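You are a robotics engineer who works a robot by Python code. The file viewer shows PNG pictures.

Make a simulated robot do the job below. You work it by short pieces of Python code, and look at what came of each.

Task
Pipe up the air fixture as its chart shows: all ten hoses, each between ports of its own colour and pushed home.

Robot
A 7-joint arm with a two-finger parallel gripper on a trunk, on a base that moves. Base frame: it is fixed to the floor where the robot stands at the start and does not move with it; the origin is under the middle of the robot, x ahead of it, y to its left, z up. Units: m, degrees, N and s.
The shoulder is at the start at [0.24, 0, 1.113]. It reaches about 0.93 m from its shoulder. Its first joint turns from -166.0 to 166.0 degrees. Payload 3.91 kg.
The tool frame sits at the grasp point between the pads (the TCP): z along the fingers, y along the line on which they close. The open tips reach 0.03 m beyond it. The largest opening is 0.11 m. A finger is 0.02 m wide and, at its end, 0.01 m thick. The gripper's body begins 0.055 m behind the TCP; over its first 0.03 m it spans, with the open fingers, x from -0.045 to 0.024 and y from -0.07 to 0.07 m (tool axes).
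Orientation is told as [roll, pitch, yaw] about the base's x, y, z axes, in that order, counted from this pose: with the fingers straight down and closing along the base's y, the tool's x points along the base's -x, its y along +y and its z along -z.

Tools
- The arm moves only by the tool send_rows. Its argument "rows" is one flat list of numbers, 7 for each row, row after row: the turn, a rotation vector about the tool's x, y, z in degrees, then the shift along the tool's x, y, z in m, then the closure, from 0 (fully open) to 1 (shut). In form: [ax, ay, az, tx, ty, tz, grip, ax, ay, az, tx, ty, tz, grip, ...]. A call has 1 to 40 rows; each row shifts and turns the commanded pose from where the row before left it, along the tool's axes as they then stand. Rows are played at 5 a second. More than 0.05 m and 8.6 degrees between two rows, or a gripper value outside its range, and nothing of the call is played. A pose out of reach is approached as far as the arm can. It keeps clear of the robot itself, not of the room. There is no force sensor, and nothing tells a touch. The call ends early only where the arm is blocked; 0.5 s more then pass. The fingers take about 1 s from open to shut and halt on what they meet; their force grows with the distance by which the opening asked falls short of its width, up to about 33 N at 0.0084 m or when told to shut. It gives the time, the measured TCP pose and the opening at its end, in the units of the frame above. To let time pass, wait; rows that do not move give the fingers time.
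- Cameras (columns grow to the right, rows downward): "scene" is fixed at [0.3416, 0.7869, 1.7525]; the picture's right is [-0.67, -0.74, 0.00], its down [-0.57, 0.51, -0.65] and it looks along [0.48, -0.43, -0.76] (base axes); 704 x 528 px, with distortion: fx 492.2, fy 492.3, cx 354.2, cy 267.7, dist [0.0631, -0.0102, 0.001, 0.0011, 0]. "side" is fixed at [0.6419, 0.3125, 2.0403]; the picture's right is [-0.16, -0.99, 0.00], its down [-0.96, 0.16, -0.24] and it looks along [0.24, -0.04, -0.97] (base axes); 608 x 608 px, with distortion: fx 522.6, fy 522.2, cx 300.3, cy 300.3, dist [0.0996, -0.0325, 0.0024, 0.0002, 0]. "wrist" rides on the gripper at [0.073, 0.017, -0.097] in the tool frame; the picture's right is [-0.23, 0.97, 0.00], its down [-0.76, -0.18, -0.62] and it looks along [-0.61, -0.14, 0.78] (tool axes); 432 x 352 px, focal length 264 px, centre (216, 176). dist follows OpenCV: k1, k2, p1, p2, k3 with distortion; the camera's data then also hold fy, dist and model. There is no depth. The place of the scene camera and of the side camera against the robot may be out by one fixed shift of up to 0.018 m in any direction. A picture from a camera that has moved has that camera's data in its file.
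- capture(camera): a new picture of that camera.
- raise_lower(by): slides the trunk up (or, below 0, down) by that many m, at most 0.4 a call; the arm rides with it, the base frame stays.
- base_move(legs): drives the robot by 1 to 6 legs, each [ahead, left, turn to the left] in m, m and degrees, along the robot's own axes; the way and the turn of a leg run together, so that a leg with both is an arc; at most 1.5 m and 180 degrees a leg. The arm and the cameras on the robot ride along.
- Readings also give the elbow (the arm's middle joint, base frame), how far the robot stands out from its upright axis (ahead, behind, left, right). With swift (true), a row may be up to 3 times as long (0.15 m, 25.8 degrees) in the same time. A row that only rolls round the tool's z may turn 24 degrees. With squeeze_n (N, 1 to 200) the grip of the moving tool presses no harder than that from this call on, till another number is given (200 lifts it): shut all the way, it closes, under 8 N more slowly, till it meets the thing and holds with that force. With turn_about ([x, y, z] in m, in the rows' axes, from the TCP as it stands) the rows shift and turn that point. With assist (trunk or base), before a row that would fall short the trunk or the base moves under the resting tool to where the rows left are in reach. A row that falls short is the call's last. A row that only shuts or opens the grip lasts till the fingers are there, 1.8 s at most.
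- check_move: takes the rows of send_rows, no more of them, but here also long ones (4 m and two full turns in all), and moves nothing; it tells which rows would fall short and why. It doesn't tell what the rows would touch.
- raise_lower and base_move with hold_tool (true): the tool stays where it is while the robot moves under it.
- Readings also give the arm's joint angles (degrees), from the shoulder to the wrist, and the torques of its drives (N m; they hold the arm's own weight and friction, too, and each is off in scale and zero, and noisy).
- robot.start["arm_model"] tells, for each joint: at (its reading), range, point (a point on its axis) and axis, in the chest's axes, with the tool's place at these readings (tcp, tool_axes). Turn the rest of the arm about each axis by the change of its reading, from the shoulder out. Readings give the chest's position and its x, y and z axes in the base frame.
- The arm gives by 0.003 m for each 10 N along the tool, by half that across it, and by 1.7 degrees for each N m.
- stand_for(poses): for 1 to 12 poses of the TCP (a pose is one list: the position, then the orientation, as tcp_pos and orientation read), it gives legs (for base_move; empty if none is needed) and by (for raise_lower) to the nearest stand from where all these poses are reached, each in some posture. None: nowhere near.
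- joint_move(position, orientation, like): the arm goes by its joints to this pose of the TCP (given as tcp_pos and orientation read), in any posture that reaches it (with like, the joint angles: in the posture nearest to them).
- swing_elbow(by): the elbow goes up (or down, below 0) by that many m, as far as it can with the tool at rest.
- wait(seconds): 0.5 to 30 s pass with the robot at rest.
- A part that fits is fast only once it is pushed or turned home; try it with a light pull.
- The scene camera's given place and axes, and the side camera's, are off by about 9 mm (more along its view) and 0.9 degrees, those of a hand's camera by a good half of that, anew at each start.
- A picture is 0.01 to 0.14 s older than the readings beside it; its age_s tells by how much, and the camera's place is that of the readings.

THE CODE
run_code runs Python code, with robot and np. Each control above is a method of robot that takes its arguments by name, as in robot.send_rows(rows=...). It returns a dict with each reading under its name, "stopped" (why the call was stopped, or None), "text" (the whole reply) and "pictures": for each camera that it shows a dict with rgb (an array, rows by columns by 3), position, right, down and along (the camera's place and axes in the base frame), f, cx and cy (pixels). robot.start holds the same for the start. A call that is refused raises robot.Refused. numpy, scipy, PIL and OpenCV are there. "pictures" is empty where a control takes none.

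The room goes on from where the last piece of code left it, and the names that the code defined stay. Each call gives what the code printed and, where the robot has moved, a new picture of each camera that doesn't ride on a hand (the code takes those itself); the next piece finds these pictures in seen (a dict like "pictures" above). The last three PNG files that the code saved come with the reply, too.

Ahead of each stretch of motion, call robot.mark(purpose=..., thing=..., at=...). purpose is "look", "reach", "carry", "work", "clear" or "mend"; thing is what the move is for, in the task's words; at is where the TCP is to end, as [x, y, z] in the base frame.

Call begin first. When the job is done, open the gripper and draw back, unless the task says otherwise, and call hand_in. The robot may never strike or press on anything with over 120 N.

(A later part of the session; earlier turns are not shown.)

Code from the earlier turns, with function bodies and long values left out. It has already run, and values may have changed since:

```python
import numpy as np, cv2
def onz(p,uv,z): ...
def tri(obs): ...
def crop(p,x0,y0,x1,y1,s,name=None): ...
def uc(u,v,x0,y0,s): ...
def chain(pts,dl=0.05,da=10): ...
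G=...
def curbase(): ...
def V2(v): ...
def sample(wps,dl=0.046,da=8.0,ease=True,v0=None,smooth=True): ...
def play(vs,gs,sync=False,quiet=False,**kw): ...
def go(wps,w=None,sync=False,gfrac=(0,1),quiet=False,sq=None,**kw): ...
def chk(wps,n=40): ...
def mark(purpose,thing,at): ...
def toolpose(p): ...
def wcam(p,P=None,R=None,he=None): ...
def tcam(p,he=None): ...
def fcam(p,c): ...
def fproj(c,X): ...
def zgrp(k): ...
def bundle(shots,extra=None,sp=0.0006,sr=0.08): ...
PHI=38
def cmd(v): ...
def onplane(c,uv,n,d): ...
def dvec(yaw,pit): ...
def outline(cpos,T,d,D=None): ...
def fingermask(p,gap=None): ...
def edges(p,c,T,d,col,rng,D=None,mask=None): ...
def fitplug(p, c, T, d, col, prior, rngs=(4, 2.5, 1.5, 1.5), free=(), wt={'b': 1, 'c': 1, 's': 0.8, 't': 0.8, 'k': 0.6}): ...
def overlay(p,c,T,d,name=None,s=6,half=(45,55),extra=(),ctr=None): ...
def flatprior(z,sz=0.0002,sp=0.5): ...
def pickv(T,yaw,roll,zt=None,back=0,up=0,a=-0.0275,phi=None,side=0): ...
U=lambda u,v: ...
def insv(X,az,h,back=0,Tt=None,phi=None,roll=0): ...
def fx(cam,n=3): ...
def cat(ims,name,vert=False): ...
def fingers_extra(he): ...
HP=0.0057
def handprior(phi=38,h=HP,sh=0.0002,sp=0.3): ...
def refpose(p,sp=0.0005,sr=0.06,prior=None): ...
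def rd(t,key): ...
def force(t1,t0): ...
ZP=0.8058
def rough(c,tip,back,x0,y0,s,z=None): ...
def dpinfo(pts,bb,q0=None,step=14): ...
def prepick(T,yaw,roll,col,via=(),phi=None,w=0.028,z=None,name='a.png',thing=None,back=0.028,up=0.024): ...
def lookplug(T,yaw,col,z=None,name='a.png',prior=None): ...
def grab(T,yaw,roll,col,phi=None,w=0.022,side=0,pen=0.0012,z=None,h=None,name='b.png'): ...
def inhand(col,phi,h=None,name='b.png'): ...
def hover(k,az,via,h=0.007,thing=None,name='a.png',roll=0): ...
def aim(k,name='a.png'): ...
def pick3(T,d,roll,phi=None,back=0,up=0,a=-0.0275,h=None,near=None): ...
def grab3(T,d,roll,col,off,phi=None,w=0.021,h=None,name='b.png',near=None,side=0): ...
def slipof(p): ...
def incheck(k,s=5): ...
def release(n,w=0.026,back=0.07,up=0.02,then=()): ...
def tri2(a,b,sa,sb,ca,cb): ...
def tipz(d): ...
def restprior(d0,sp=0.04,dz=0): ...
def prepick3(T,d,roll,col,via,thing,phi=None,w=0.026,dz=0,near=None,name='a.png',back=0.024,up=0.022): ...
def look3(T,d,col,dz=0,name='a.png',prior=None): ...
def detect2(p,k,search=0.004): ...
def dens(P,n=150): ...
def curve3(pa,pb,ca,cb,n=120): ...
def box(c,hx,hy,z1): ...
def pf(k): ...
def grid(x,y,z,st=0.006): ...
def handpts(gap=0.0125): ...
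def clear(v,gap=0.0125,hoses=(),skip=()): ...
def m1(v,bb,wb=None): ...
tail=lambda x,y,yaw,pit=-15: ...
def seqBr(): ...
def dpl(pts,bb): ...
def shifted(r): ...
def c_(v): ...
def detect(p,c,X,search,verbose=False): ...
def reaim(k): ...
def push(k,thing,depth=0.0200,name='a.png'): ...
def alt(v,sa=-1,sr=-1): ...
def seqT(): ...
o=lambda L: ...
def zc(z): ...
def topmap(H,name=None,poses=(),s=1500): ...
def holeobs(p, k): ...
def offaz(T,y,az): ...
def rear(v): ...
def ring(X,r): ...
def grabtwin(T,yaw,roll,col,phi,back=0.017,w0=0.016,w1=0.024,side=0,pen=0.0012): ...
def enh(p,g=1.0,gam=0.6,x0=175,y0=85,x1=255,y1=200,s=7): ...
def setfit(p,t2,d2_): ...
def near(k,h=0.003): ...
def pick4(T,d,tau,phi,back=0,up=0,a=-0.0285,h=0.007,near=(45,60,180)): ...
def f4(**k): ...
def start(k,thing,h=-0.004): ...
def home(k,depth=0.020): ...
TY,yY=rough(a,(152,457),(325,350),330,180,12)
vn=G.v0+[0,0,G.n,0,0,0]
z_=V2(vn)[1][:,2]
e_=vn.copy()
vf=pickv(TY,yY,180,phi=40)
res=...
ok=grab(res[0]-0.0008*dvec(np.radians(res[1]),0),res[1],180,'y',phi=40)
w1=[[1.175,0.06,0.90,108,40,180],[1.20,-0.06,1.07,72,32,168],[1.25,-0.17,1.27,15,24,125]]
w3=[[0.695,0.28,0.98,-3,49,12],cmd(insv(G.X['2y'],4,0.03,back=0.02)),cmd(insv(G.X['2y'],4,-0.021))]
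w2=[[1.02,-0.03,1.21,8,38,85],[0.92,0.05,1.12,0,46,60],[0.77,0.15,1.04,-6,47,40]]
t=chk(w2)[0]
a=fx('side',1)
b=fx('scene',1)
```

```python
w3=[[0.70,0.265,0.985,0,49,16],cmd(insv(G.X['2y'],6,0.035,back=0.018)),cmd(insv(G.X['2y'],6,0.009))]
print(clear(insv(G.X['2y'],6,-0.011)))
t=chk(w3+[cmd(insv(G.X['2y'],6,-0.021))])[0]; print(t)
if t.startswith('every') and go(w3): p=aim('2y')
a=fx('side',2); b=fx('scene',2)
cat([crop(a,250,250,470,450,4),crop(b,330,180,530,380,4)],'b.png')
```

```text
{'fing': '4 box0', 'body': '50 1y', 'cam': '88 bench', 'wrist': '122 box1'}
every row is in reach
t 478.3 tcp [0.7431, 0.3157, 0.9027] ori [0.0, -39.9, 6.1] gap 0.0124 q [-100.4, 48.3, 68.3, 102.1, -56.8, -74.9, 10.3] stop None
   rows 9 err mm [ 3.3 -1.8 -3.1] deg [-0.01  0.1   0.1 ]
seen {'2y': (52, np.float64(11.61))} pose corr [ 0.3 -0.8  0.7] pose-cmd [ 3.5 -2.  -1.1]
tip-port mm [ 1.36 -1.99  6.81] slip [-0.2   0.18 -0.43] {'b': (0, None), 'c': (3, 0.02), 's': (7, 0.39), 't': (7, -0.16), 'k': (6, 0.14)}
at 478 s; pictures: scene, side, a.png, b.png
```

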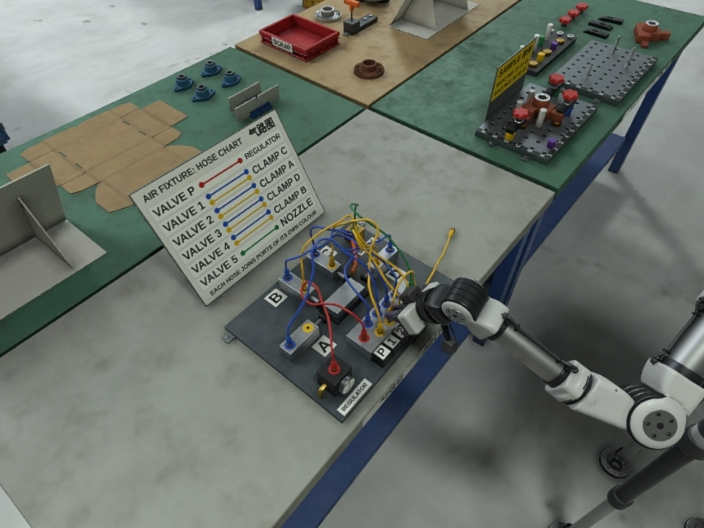

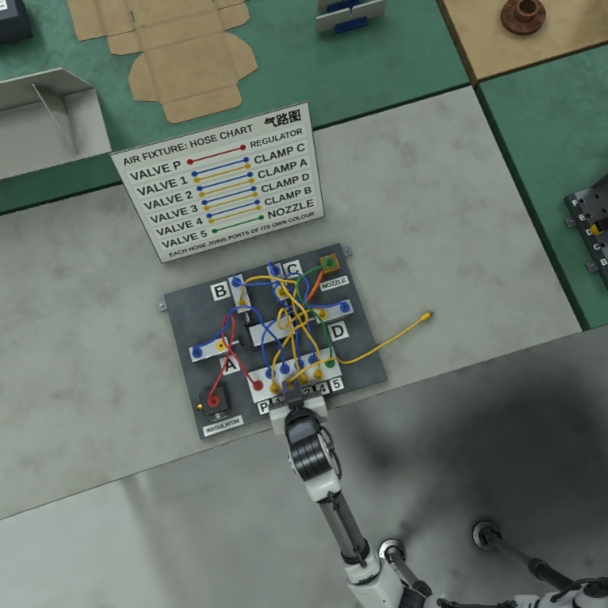

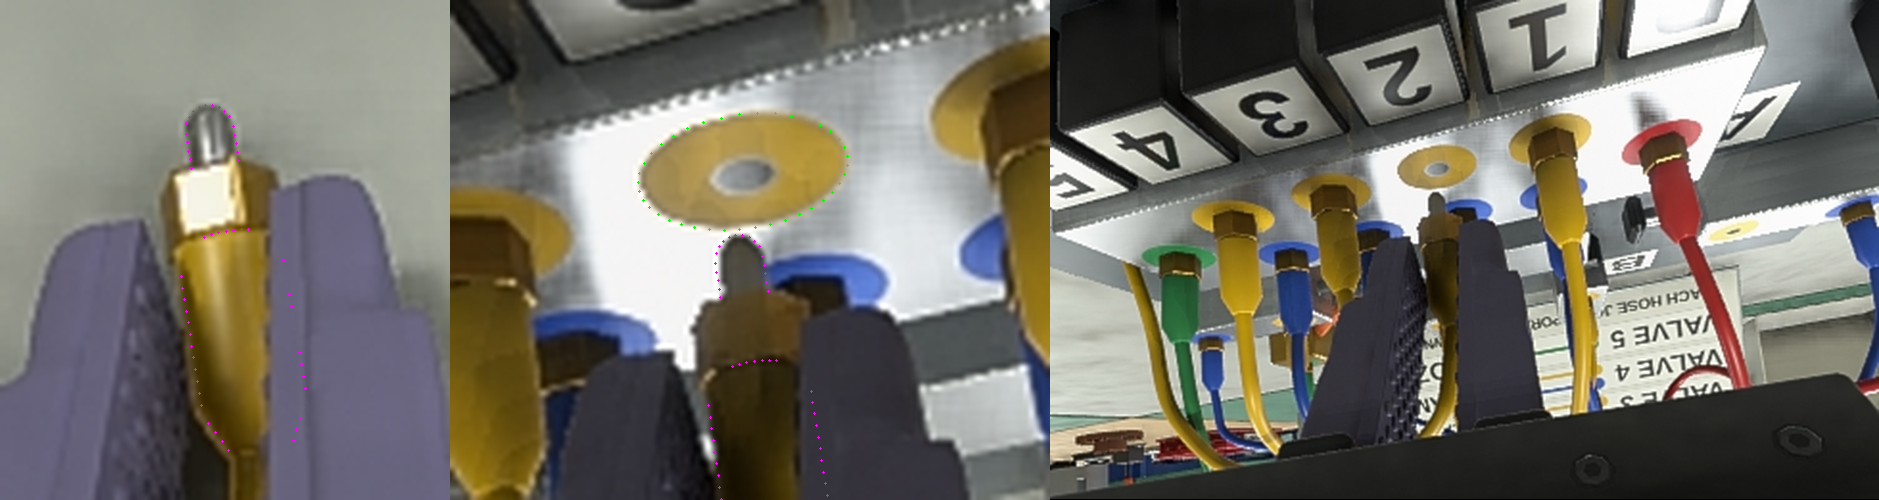

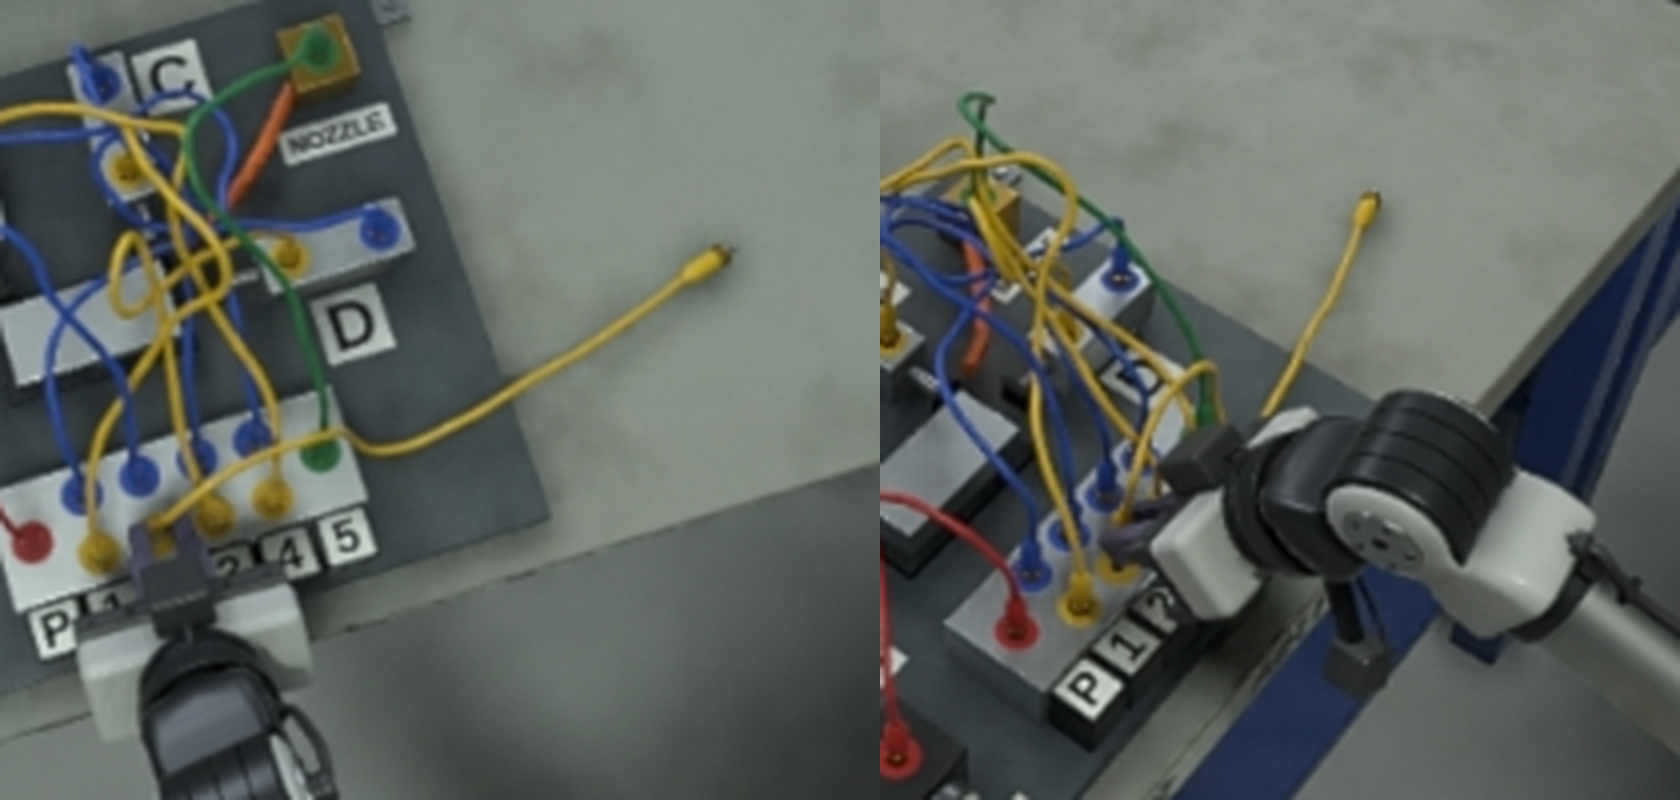

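```python
import inspect
p=aim('2y'); print(G.X['2y'],G.X['Ay'],G.off,G.Tt,G.dt,G.phi)
```

```text
seen {'2y': (50, np.float64(11.59))} pose corr [ 0.3 -0.8  0.7] pose-cmd [ 3.5 -2.  -1.1]
tip-port mm [ 1.36 -2.02  6.81] slip [-0.21  0.18 -0.43] {'b': (0, None), 'c': (3, 0.03), 's': (7, 0.4), 't': (7, -0.15), 'k': (7, 0.27)}
[0.7631 0.3197 0.8526] [0.8755 0.4599 0.8484] [0.002 0.    0.001] [ 0.0127 -0.      0.0484] [0.6428 0.     0.766 ] 40
at 478 s; pictures: a.png
```

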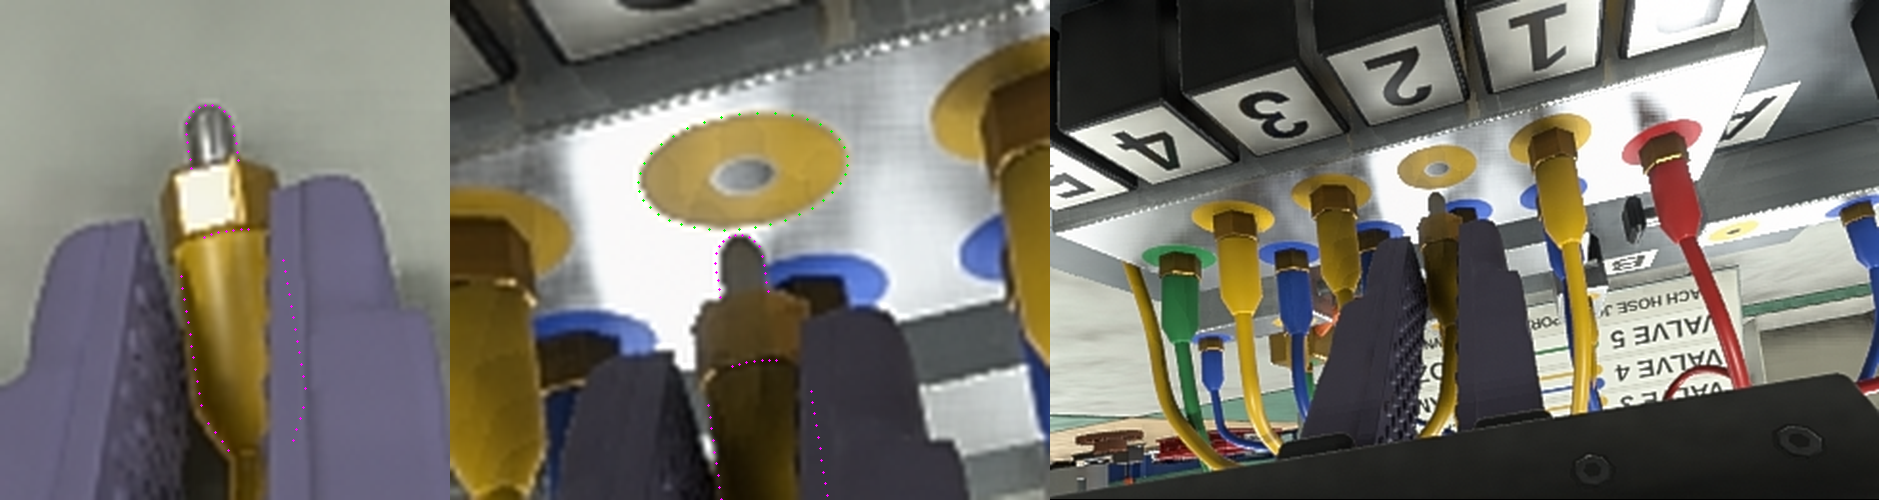

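```python
ok=start('2y','yellow plug into valve 2'); print(ok)
```

```text
seen 1 tip-port mm [-0.71 -0.21 -0.61] slip mm -0.5 F [ 1.7 -1.2  3.1] gap 0.0124
  hand at -1.11
False
at 480 s; pictures: scene, side, a.png
```

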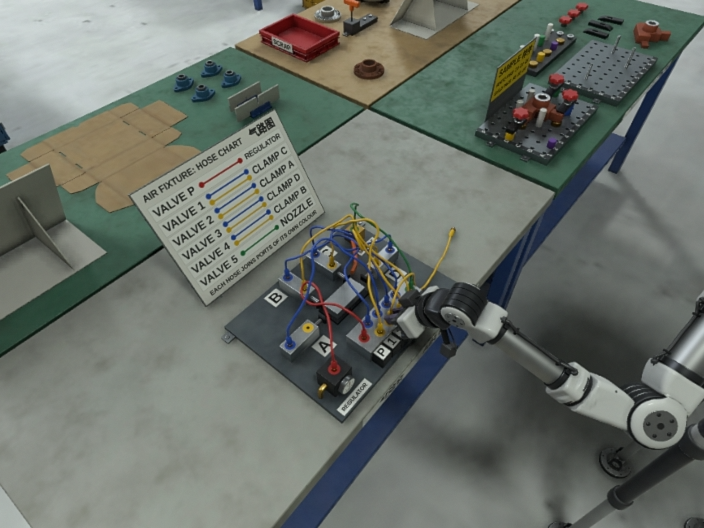

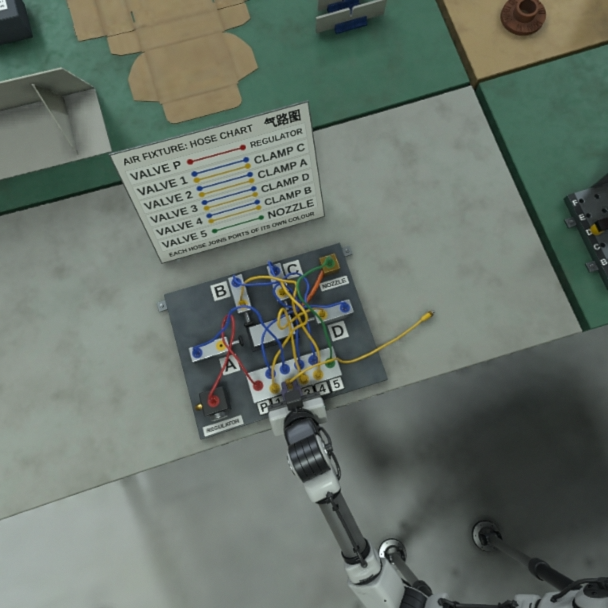

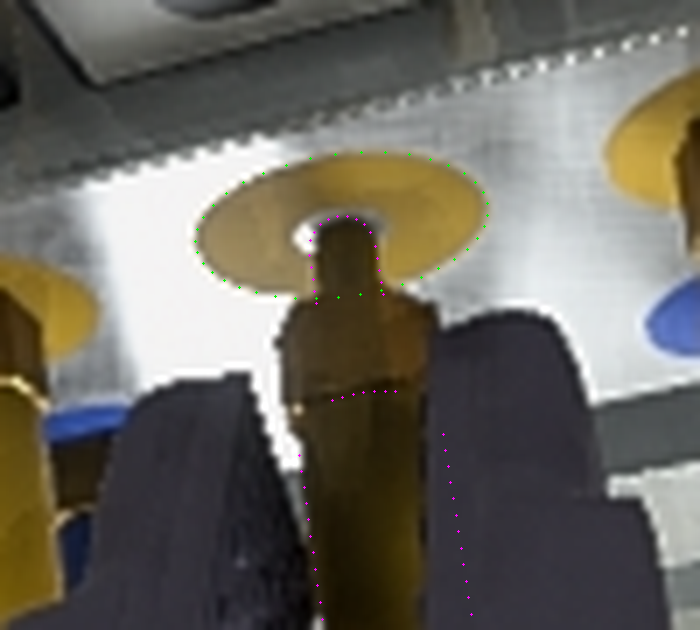

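```python
print(G.v, G.v0)
for p in G.shots[-4:]:
    print(p.get('name'), np.round(toolpose(p)[0]*1000,1) if 'pose' in p else None)
print(G.r['tcp_pos'],G.r['orientation'])
print(G.free['tcp_pos'] if isinstance(G.free,dict) and 'tcp_pos' in G.free else G.free)
p=G.shots[-1]
cat([crop(p,0,0,432,260,2.2),crop(p,150,70,240,150,7)],'a.png')
```

```text
[ 0.7385  0.3195  0.8931  6.     50.      0.    ] [ 0.7385  0.3195  0.8971  6.     50.      0.    ]
None None
None [743.  316.3 904. ]
None [743.  316.3 904. ]
None [740.9 317.5 896.5]
[0.7412, 0.3174, 0.8962] [-0.2, -40.1, 5.8]
time_s: 478.3
tcp_pos: [0.7431, 0.3157, 0.9027]
orientation: [0.0, -39.9, 6.1]
finger_gap: 0.0124
joint angles: [-100.4, 48.3, 68.3, 102.1, -56.8, -74.9, 10.3]
joint torques: [-0.84, 16.37, -6.77, 7.8, 0.03, 0.92, 0.12]
elbow: [0.2966, 0.1761, 0.9367]
joints allow a turn about the tool's z of: [180.0, -200.0]
trunk travel left (down, up): [-0.68, 0.002]
robot x, y, heading: [0.0802, -0.1036, 0.9]
stands out: [0.699, 0.34, 0.462, 0.34]
chest position: [0.2204, -0.1023, 1.1639]
chest axes: [[0.9998, 0.0206, 0.0], [-0.0206, 0.9998, 0.0], [0.0, 0.0, 1.0]]
at 480 s; pictures: a.png
```

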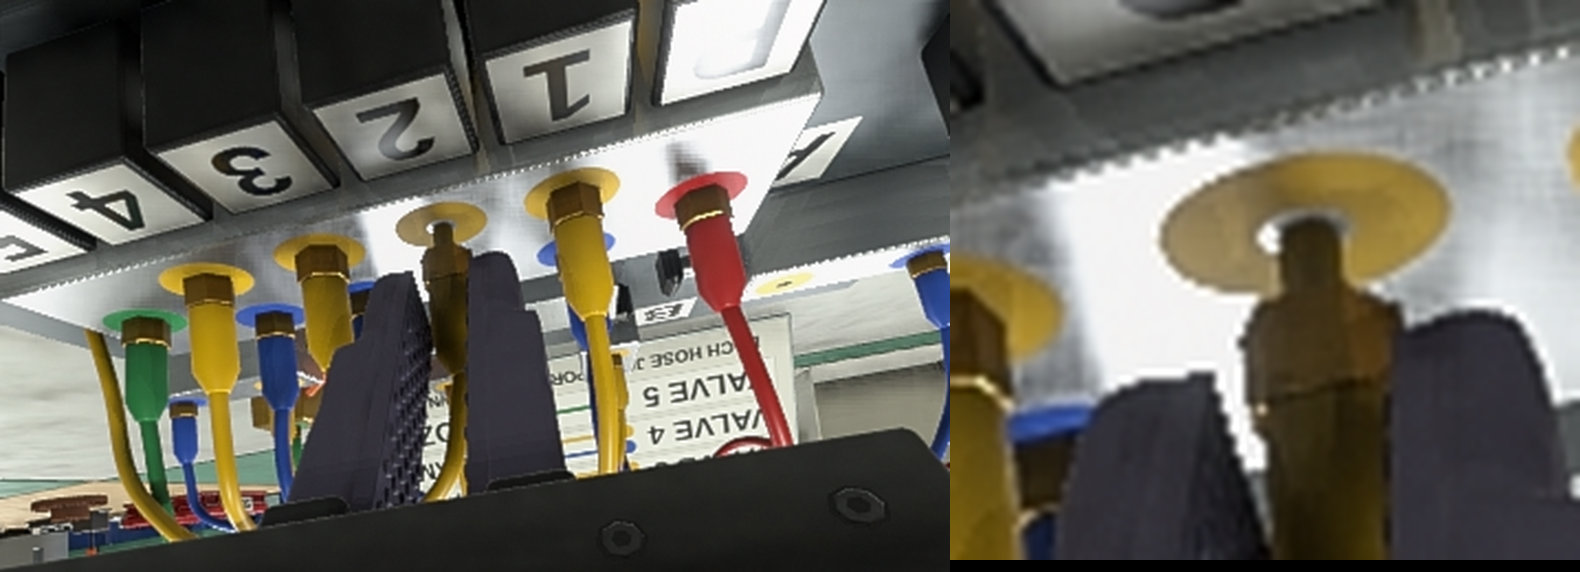

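```python
G.v0[0]+=0.0004
ok=home('2y',depth=0.021); print(ok)
```

```text
seen 1 tip-port mm [  0.3    0.07 -10.66] slip mm 0.8 F [-0.3 -3.3 24.2] gap 0.0124
  hand at -9.86
  seen 1 tip-port mm [ -0.09  -0.02 -10.66] slip mm 0.7 F [ 0.8 -0.  -6.2] gap 0.0123
t 481.7 tcp [0.7419, 0.3174, 0.8869] ori [-0.3, -39.7, 6.0] gap 0.0123 q [-100.7, 46.7, 68.7, 100.9, -55.9, -74.1, 12.0] stop None
  hand at -9.96
True
at 482 s; pictures: scene, side, b.png
```

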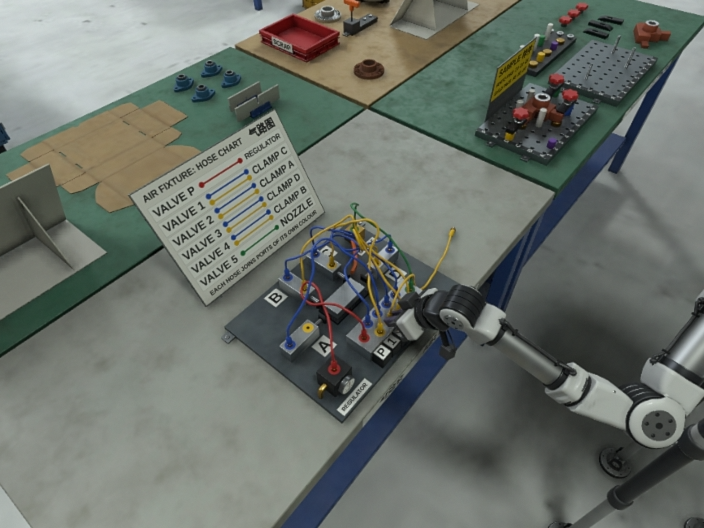

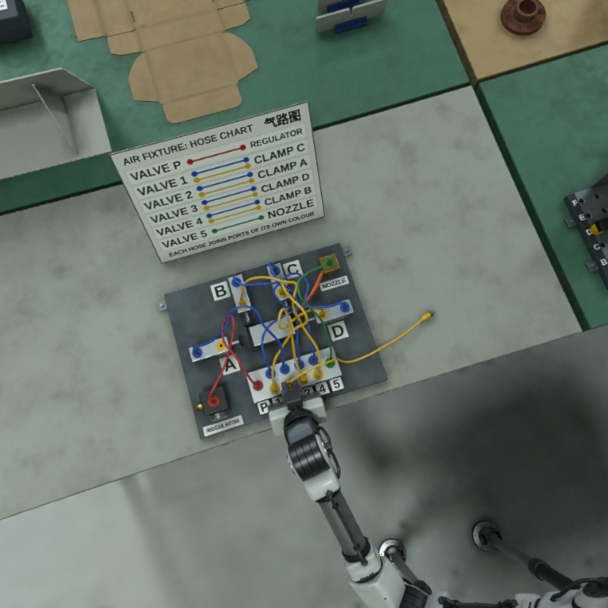

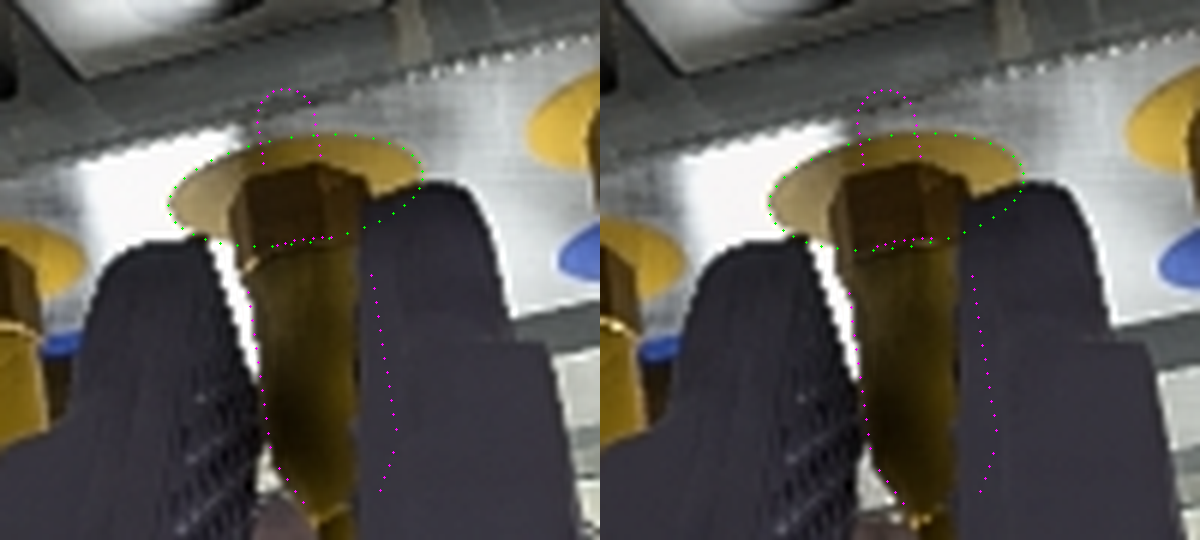

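```python
ps=fx('side',4); pc=fx('scene',4)
print(type(ps))
cat([crop(ps,260,270,460,420,5),crop(pc,350,200,490,350,5)],'a.png')
cat([crop(ps,405,295,445,335,16),crop(pc,432,215,472,255,16)],'b.png')
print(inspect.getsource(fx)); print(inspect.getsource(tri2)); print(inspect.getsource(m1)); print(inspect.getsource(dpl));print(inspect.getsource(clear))
```

```text
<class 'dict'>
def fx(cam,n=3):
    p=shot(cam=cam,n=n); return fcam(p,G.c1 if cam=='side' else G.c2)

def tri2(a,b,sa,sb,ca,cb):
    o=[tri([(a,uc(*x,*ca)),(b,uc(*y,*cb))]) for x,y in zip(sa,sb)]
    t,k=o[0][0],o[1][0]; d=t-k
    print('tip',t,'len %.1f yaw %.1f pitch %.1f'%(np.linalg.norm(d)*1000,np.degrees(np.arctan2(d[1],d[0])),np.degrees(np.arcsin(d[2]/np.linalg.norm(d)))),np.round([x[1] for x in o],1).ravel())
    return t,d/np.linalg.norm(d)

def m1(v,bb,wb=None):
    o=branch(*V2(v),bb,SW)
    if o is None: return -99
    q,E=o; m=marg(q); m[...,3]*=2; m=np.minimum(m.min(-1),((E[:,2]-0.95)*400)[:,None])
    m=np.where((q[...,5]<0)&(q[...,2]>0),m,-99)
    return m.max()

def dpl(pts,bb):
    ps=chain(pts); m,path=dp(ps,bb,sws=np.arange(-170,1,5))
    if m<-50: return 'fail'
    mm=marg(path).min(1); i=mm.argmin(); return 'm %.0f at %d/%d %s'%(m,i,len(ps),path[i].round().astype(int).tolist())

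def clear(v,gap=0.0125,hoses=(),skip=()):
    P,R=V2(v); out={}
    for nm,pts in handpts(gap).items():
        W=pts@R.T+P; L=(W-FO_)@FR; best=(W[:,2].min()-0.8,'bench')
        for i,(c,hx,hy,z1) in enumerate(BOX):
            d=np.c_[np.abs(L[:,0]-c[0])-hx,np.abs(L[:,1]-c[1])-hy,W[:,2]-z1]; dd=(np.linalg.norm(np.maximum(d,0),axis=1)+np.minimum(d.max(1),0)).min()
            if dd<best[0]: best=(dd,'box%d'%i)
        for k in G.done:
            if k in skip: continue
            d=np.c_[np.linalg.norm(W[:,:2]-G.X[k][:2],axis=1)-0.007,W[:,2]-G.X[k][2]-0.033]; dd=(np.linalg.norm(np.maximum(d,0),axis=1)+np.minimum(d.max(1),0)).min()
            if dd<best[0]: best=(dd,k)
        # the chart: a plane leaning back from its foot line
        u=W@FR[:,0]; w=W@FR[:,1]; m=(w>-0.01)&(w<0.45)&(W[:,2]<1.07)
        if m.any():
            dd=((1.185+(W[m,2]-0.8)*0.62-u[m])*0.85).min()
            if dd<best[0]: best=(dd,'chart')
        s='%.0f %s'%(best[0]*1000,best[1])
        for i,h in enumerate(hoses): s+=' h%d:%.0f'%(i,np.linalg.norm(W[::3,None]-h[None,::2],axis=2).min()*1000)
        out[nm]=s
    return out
at 482 s; pictures: a.png, b.png
```

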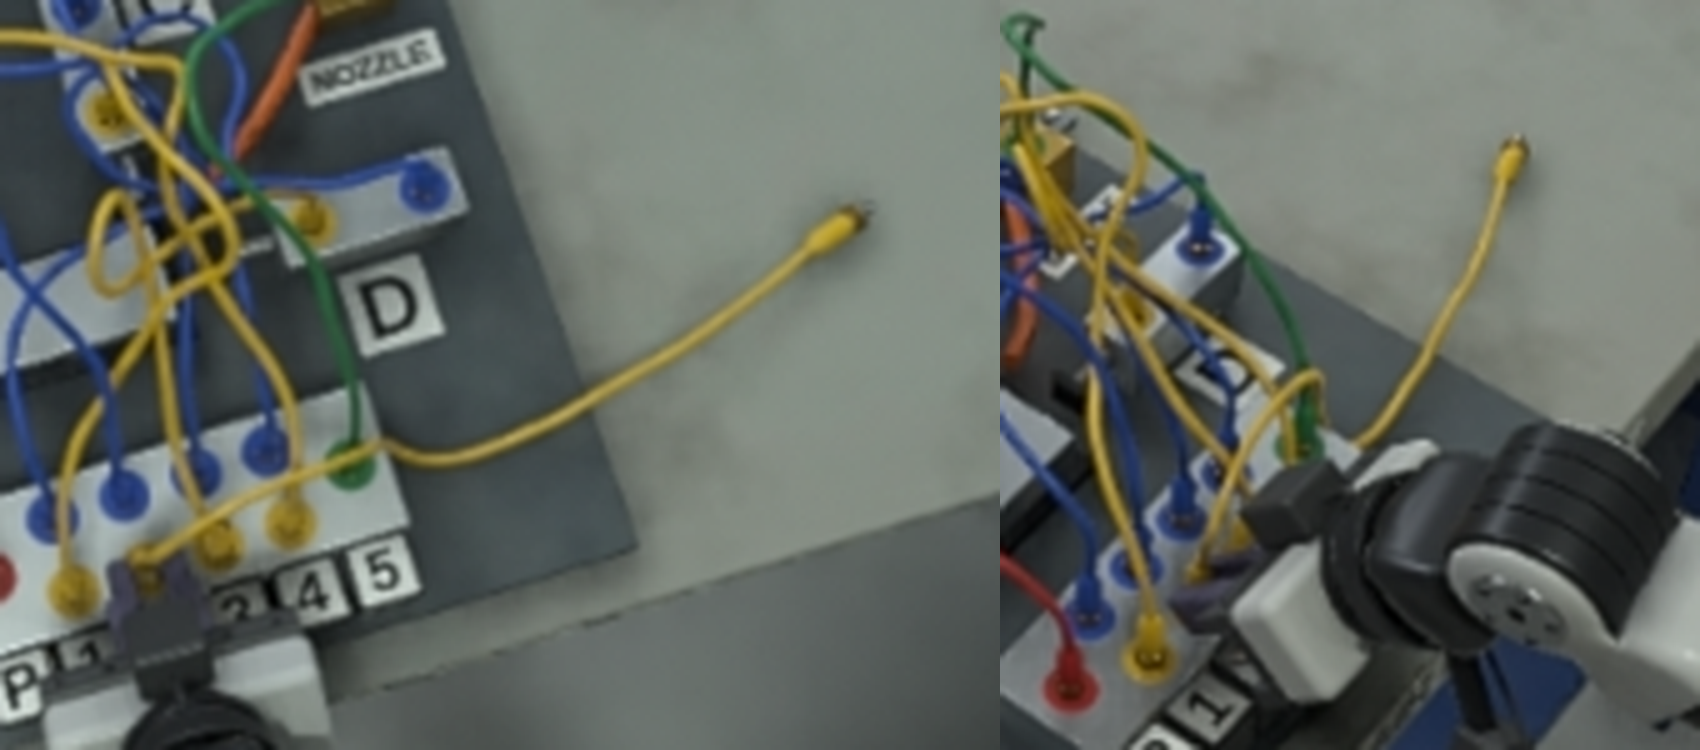

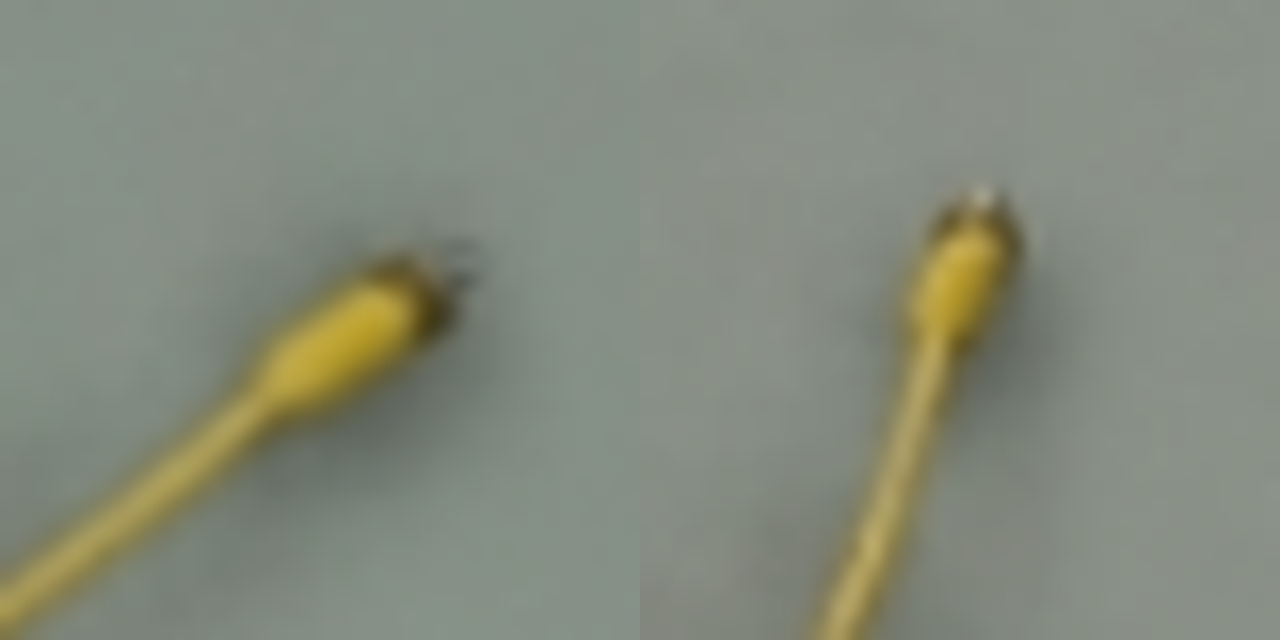

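```python
T,yaw=rough(ps,(478,255),(268,395),405,295,16); print(T,yaw,ZP)
T2,yaw2=rough(pc,(988-640,185),(932-640,350),432,215,16); print(T2,yaw2)
t3,d3=tri2(ps,pc,[(478,255),(268,395)],[(988-640,185),(932-640,350)],(405,295,16),(432,215,16))
print(curbase(), G.v, PHI)
for roll in (-180,180):
    v=pickv(T,yaw,roll,zt=ZP-HP,phi=40); print(roll,v,m1(v,curbase()),clear(v,0.028))
for az in (-60,-50,-45,-40,-35,-30,-20,-10,0):
    v=insv(G.X['Ay'],az,-0.011); print(az,v.round(3),clear(v),clear(v,0.021))
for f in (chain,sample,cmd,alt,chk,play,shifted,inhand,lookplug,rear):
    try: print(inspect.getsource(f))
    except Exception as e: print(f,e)
```

```text
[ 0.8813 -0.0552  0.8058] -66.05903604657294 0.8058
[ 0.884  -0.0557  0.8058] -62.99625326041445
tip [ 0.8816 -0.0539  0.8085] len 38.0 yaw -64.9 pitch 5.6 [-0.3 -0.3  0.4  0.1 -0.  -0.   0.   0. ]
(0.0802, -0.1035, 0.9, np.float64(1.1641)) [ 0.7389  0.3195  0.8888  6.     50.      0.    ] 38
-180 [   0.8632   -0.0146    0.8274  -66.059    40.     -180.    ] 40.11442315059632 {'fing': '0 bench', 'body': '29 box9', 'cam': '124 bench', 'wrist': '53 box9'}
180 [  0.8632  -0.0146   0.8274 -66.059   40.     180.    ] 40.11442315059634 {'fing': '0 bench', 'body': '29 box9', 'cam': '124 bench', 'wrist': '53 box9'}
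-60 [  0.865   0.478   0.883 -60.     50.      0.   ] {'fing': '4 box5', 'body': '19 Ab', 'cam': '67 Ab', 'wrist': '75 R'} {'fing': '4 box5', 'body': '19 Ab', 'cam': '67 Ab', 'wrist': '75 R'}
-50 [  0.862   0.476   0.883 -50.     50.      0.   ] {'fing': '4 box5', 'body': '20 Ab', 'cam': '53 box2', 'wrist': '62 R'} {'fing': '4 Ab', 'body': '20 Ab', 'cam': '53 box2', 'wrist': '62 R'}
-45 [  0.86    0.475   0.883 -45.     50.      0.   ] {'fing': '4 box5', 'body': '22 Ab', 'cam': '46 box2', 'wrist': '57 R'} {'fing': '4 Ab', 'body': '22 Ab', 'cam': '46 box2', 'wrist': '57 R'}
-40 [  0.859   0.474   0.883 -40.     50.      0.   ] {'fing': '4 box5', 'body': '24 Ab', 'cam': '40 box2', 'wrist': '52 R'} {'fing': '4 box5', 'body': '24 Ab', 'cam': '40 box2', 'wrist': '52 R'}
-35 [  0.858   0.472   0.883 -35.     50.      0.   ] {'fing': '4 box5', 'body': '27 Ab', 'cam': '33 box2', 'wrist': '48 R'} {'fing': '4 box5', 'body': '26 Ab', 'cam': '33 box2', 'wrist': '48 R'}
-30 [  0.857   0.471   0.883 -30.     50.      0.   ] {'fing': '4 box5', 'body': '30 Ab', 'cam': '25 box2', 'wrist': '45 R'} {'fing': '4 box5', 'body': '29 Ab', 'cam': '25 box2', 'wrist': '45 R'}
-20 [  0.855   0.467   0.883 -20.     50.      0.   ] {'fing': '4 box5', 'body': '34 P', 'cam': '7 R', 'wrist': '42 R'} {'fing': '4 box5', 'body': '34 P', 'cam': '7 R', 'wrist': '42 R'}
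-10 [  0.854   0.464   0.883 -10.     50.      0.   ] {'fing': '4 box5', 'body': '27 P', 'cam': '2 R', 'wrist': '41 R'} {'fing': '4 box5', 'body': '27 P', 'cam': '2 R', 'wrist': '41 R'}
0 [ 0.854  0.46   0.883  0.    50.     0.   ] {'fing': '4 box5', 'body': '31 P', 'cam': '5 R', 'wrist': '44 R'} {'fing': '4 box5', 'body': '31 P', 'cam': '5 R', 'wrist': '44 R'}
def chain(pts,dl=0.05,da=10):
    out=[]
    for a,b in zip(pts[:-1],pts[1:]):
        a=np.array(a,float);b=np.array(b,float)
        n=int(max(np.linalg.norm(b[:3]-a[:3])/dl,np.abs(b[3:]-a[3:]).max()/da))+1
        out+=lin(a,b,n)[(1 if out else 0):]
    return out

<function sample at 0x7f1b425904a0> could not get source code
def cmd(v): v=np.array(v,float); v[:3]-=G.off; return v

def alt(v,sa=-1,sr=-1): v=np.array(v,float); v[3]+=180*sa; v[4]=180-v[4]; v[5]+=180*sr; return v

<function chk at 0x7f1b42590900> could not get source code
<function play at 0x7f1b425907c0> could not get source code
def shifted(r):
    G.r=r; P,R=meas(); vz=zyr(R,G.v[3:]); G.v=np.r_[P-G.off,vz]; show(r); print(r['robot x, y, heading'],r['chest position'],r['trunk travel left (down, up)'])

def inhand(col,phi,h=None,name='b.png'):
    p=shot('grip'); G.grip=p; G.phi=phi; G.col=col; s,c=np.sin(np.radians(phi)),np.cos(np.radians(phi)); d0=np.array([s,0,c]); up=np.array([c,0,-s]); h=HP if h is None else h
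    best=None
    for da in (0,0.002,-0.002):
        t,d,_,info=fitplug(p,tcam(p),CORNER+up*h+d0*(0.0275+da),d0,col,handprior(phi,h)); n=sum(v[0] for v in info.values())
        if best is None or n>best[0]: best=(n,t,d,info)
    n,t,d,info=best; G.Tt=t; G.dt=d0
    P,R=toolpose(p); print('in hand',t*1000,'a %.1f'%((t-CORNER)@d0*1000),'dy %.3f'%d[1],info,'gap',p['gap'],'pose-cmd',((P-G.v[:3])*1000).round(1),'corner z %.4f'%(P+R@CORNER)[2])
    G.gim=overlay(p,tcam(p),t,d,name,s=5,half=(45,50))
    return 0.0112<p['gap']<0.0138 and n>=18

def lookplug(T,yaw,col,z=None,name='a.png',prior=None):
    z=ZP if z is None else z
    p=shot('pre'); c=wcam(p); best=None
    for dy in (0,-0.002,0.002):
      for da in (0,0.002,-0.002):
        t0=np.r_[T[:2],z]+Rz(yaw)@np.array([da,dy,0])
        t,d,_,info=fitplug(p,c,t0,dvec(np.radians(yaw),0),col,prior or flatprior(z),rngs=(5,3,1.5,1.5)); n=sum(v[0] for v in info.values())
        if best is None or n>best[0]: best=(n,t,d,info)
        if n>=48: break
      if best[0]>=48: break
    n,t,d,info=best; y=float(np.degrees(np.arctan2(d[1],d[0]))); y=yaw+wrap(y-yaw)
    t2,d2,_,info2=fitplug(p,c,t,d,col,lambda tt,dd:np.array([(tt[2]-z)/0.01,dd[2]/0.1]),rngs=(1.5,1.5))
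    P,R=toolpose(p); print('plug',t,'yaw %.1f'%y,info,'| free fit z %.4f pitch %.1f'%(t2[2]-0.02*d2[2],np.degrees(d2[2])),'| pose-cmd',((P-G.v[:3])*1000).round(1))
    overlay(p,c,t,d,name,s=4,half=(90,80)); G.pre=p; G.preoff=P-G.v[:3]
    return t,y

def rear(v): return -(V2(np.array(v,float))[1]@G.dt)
at 482 s; pictures: none, as the robot has not moved
```

```python
cat([crop(ps,180,290,300,420,7),crop(pc,265,260,385,390,7)],'a.png')
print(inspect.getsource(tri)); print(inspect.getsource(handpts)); print({k:np.round(v,4).tolist() for k,v in G.X.items()})
```

```text
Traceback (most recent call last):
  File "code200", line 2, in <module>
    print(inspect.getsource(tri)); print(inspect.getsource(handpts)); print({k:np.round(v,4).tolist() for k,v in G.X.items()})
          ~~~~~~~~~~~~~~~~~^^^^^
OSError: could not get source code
at 482 s; pictures: a.png
```

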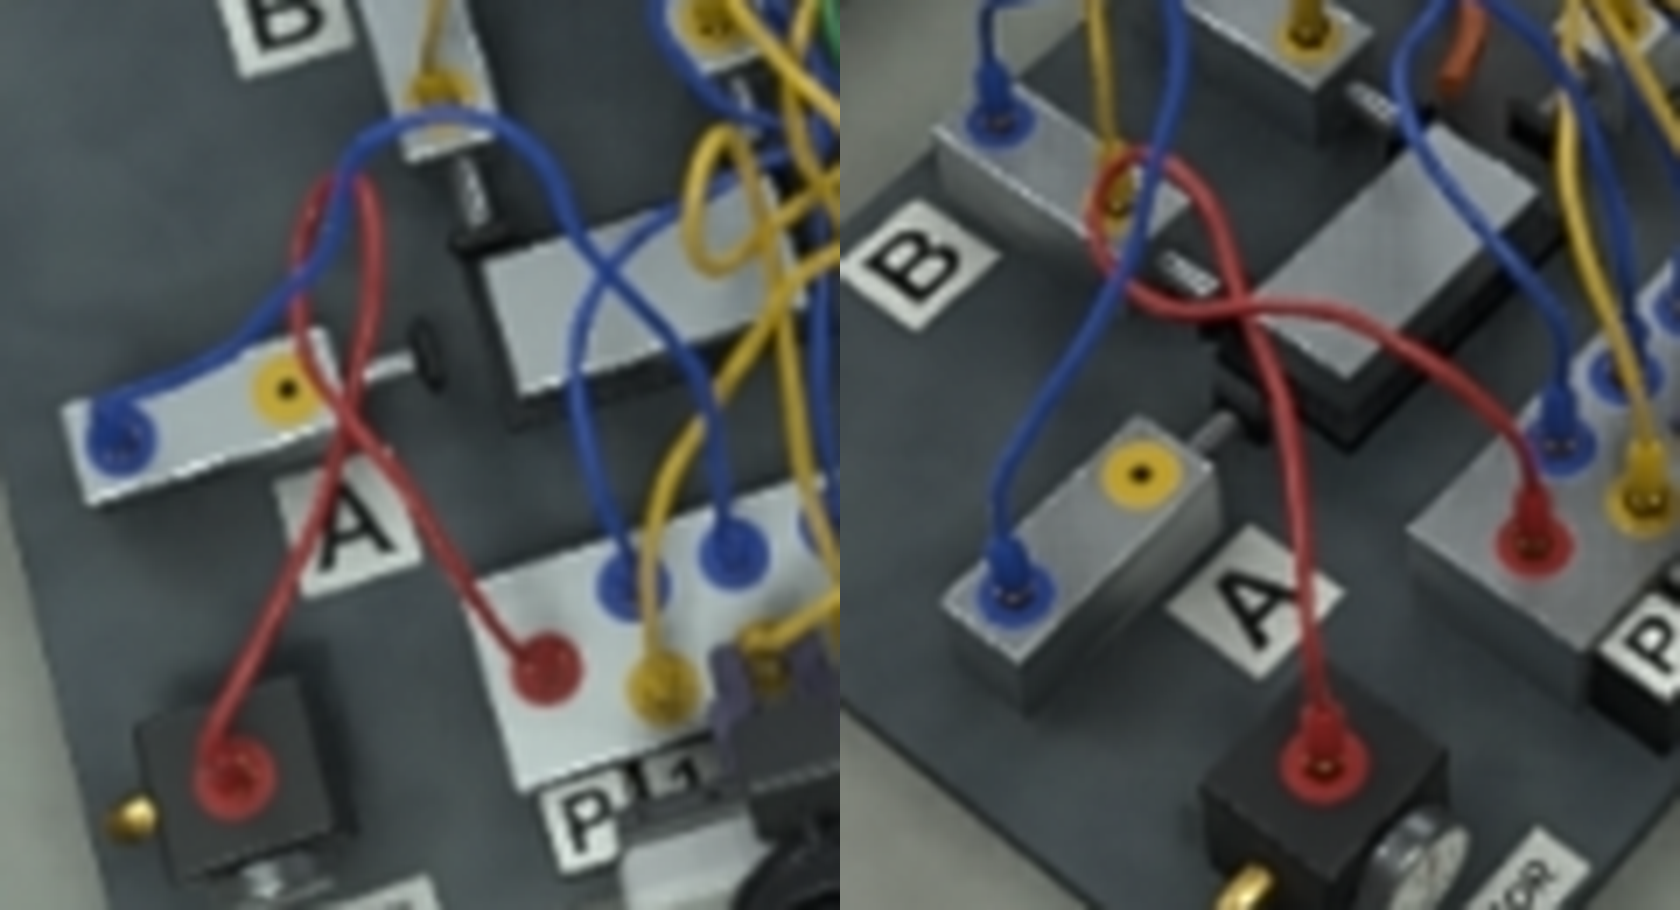

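```python
from scipy.interpolate import splprep,splev
def dens(pl,n=150):
    pl=np.array(pl,float); tck,u=splprep(pl.T,s=0,k=2); return np.array(splev(np.linspace(0,1,n),tck)).T
def rays(c,px):
    a=np.array([onz(c,p,0.8) for p in px]); b=np.array([onz(c,p,1.2) for p in px]); d=b-a; return a,d/np.linalg.norm(d,axis=1)[:,None]
def curve3(pa,pb):
    a,da=rays(ps,dens(pa)); b,db=rays(pc,dens(pb))
    n=np.cross(da[:,None],db[None]); n/=np.linalg.norm(n,axis=2)[...,None]
    D=np.abs(((a[:,None]-b[None])*n).sum(2))
    N,M=D.shape; C=np.full((N+1,M+1),9e9); C[0,0]=0
    for i in range(N):
        for j in range(M): C[i+1,j+1]=D[i,j]+min(C[i,j],C[i,j+1]+0.0004,C[i+1,j]+0.0004)
    i,j=N,M; path=[]
    while i>0 and j>0:
        path.append((i-1,j-1)); k=np.argmin([C[i-1,j-1],C[i-1,j]+0.0004,C[i,j-1]+0.0004])
        i,j=(i-1,j-1) if k==0 else ((i-1,j) if k==1 else (i,j-1))
    out=[]
    for i,j in path[::-1]:
        s=np.linalg.lstsq(np.c_[da[i],-db[j]],b[j]-a[i],rcond=None)[0]; out.append(np.r_[(a[i]+s[0]*da[i]+b[j]+s[1]*db[j])/2,D[i,j]])
    return np.array(out)
S=lambda L:[uc(x,y,180,290,7) for x,y in L]; Cc=lambda L:[uc(x-840,y,265,260,7) for x,y in L]
red=curve3(S([(228,775),(205,745),(225,700),(280,610),(325,500),(350,400),(372,300),(372,220),(350,178),(325,190),(300,240),(300,320),(320,385),(370,450),(430,530),(480,610),(520,655),(545,670)]),
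 Cc([(1325,750),(1320,700),(1305,600),(1295,470),(1275,380),(1240,290),(1215,210),(1180,165),(1140,150),(1105,175),(1093,220),(1115,275),(1165,305),(1240,305),(1330,310),(1420,350),(1490,400),(1525,450),(1535,530)]))
print(red[::8].round(3), np.linalg.norm(np.diff(red[::4,:3],axis=0),axis=1).sum())
crop(pc,265,210,405,370,7,'a.png')
print(G.X['Ab'],G.X['R'],G.X['P'],G.X['2b'])
```

```text
[[0.753 0.49  0.873 0.001]
 [0.755 0.489 0.91  0.   ]
 [0.763 0.485 0.933 0.001]
 [0.779 0.473 0.929 0.   ]
 [0.794 0.461 0.928 0.   ]
 [0.81  0.45  0.931 0.   ]
 [0.828 0.441 0.935 0.   ]
 [0.846 0.434 0.934 0.001]
 [0.865 0.426 0.939 0.001]
 [0.882 0.419 0.945 0.001]
 [0.903 0.416 0.943 0.001]
 [0.922 0.426 0.931 0.   ]
 [0.915 0.44  0.914 0.   ]
 [0.894 0.445 0.916 0.001]
 [0.871 0.443 0.926 0.   ]
 [0.849 0.435 0.941 0.001]
 [0.83  0.423 0.949 0.   ]
 [0.812 0.414 0.947 0.001]
 [0.795 0.406 0.942 0.001]
 [0.778 0.399 0.929 0.001]
 [0.77  0.392 0.899 0.001]] 0.49162435237454927
[0.8679 0.5154 0.8484] [0.7531 0.4899 0.8645] [0.7707 0.3894 0.8526] [0.7967 0.3242 0.8526]
at 482 s; pictures: a.png
```

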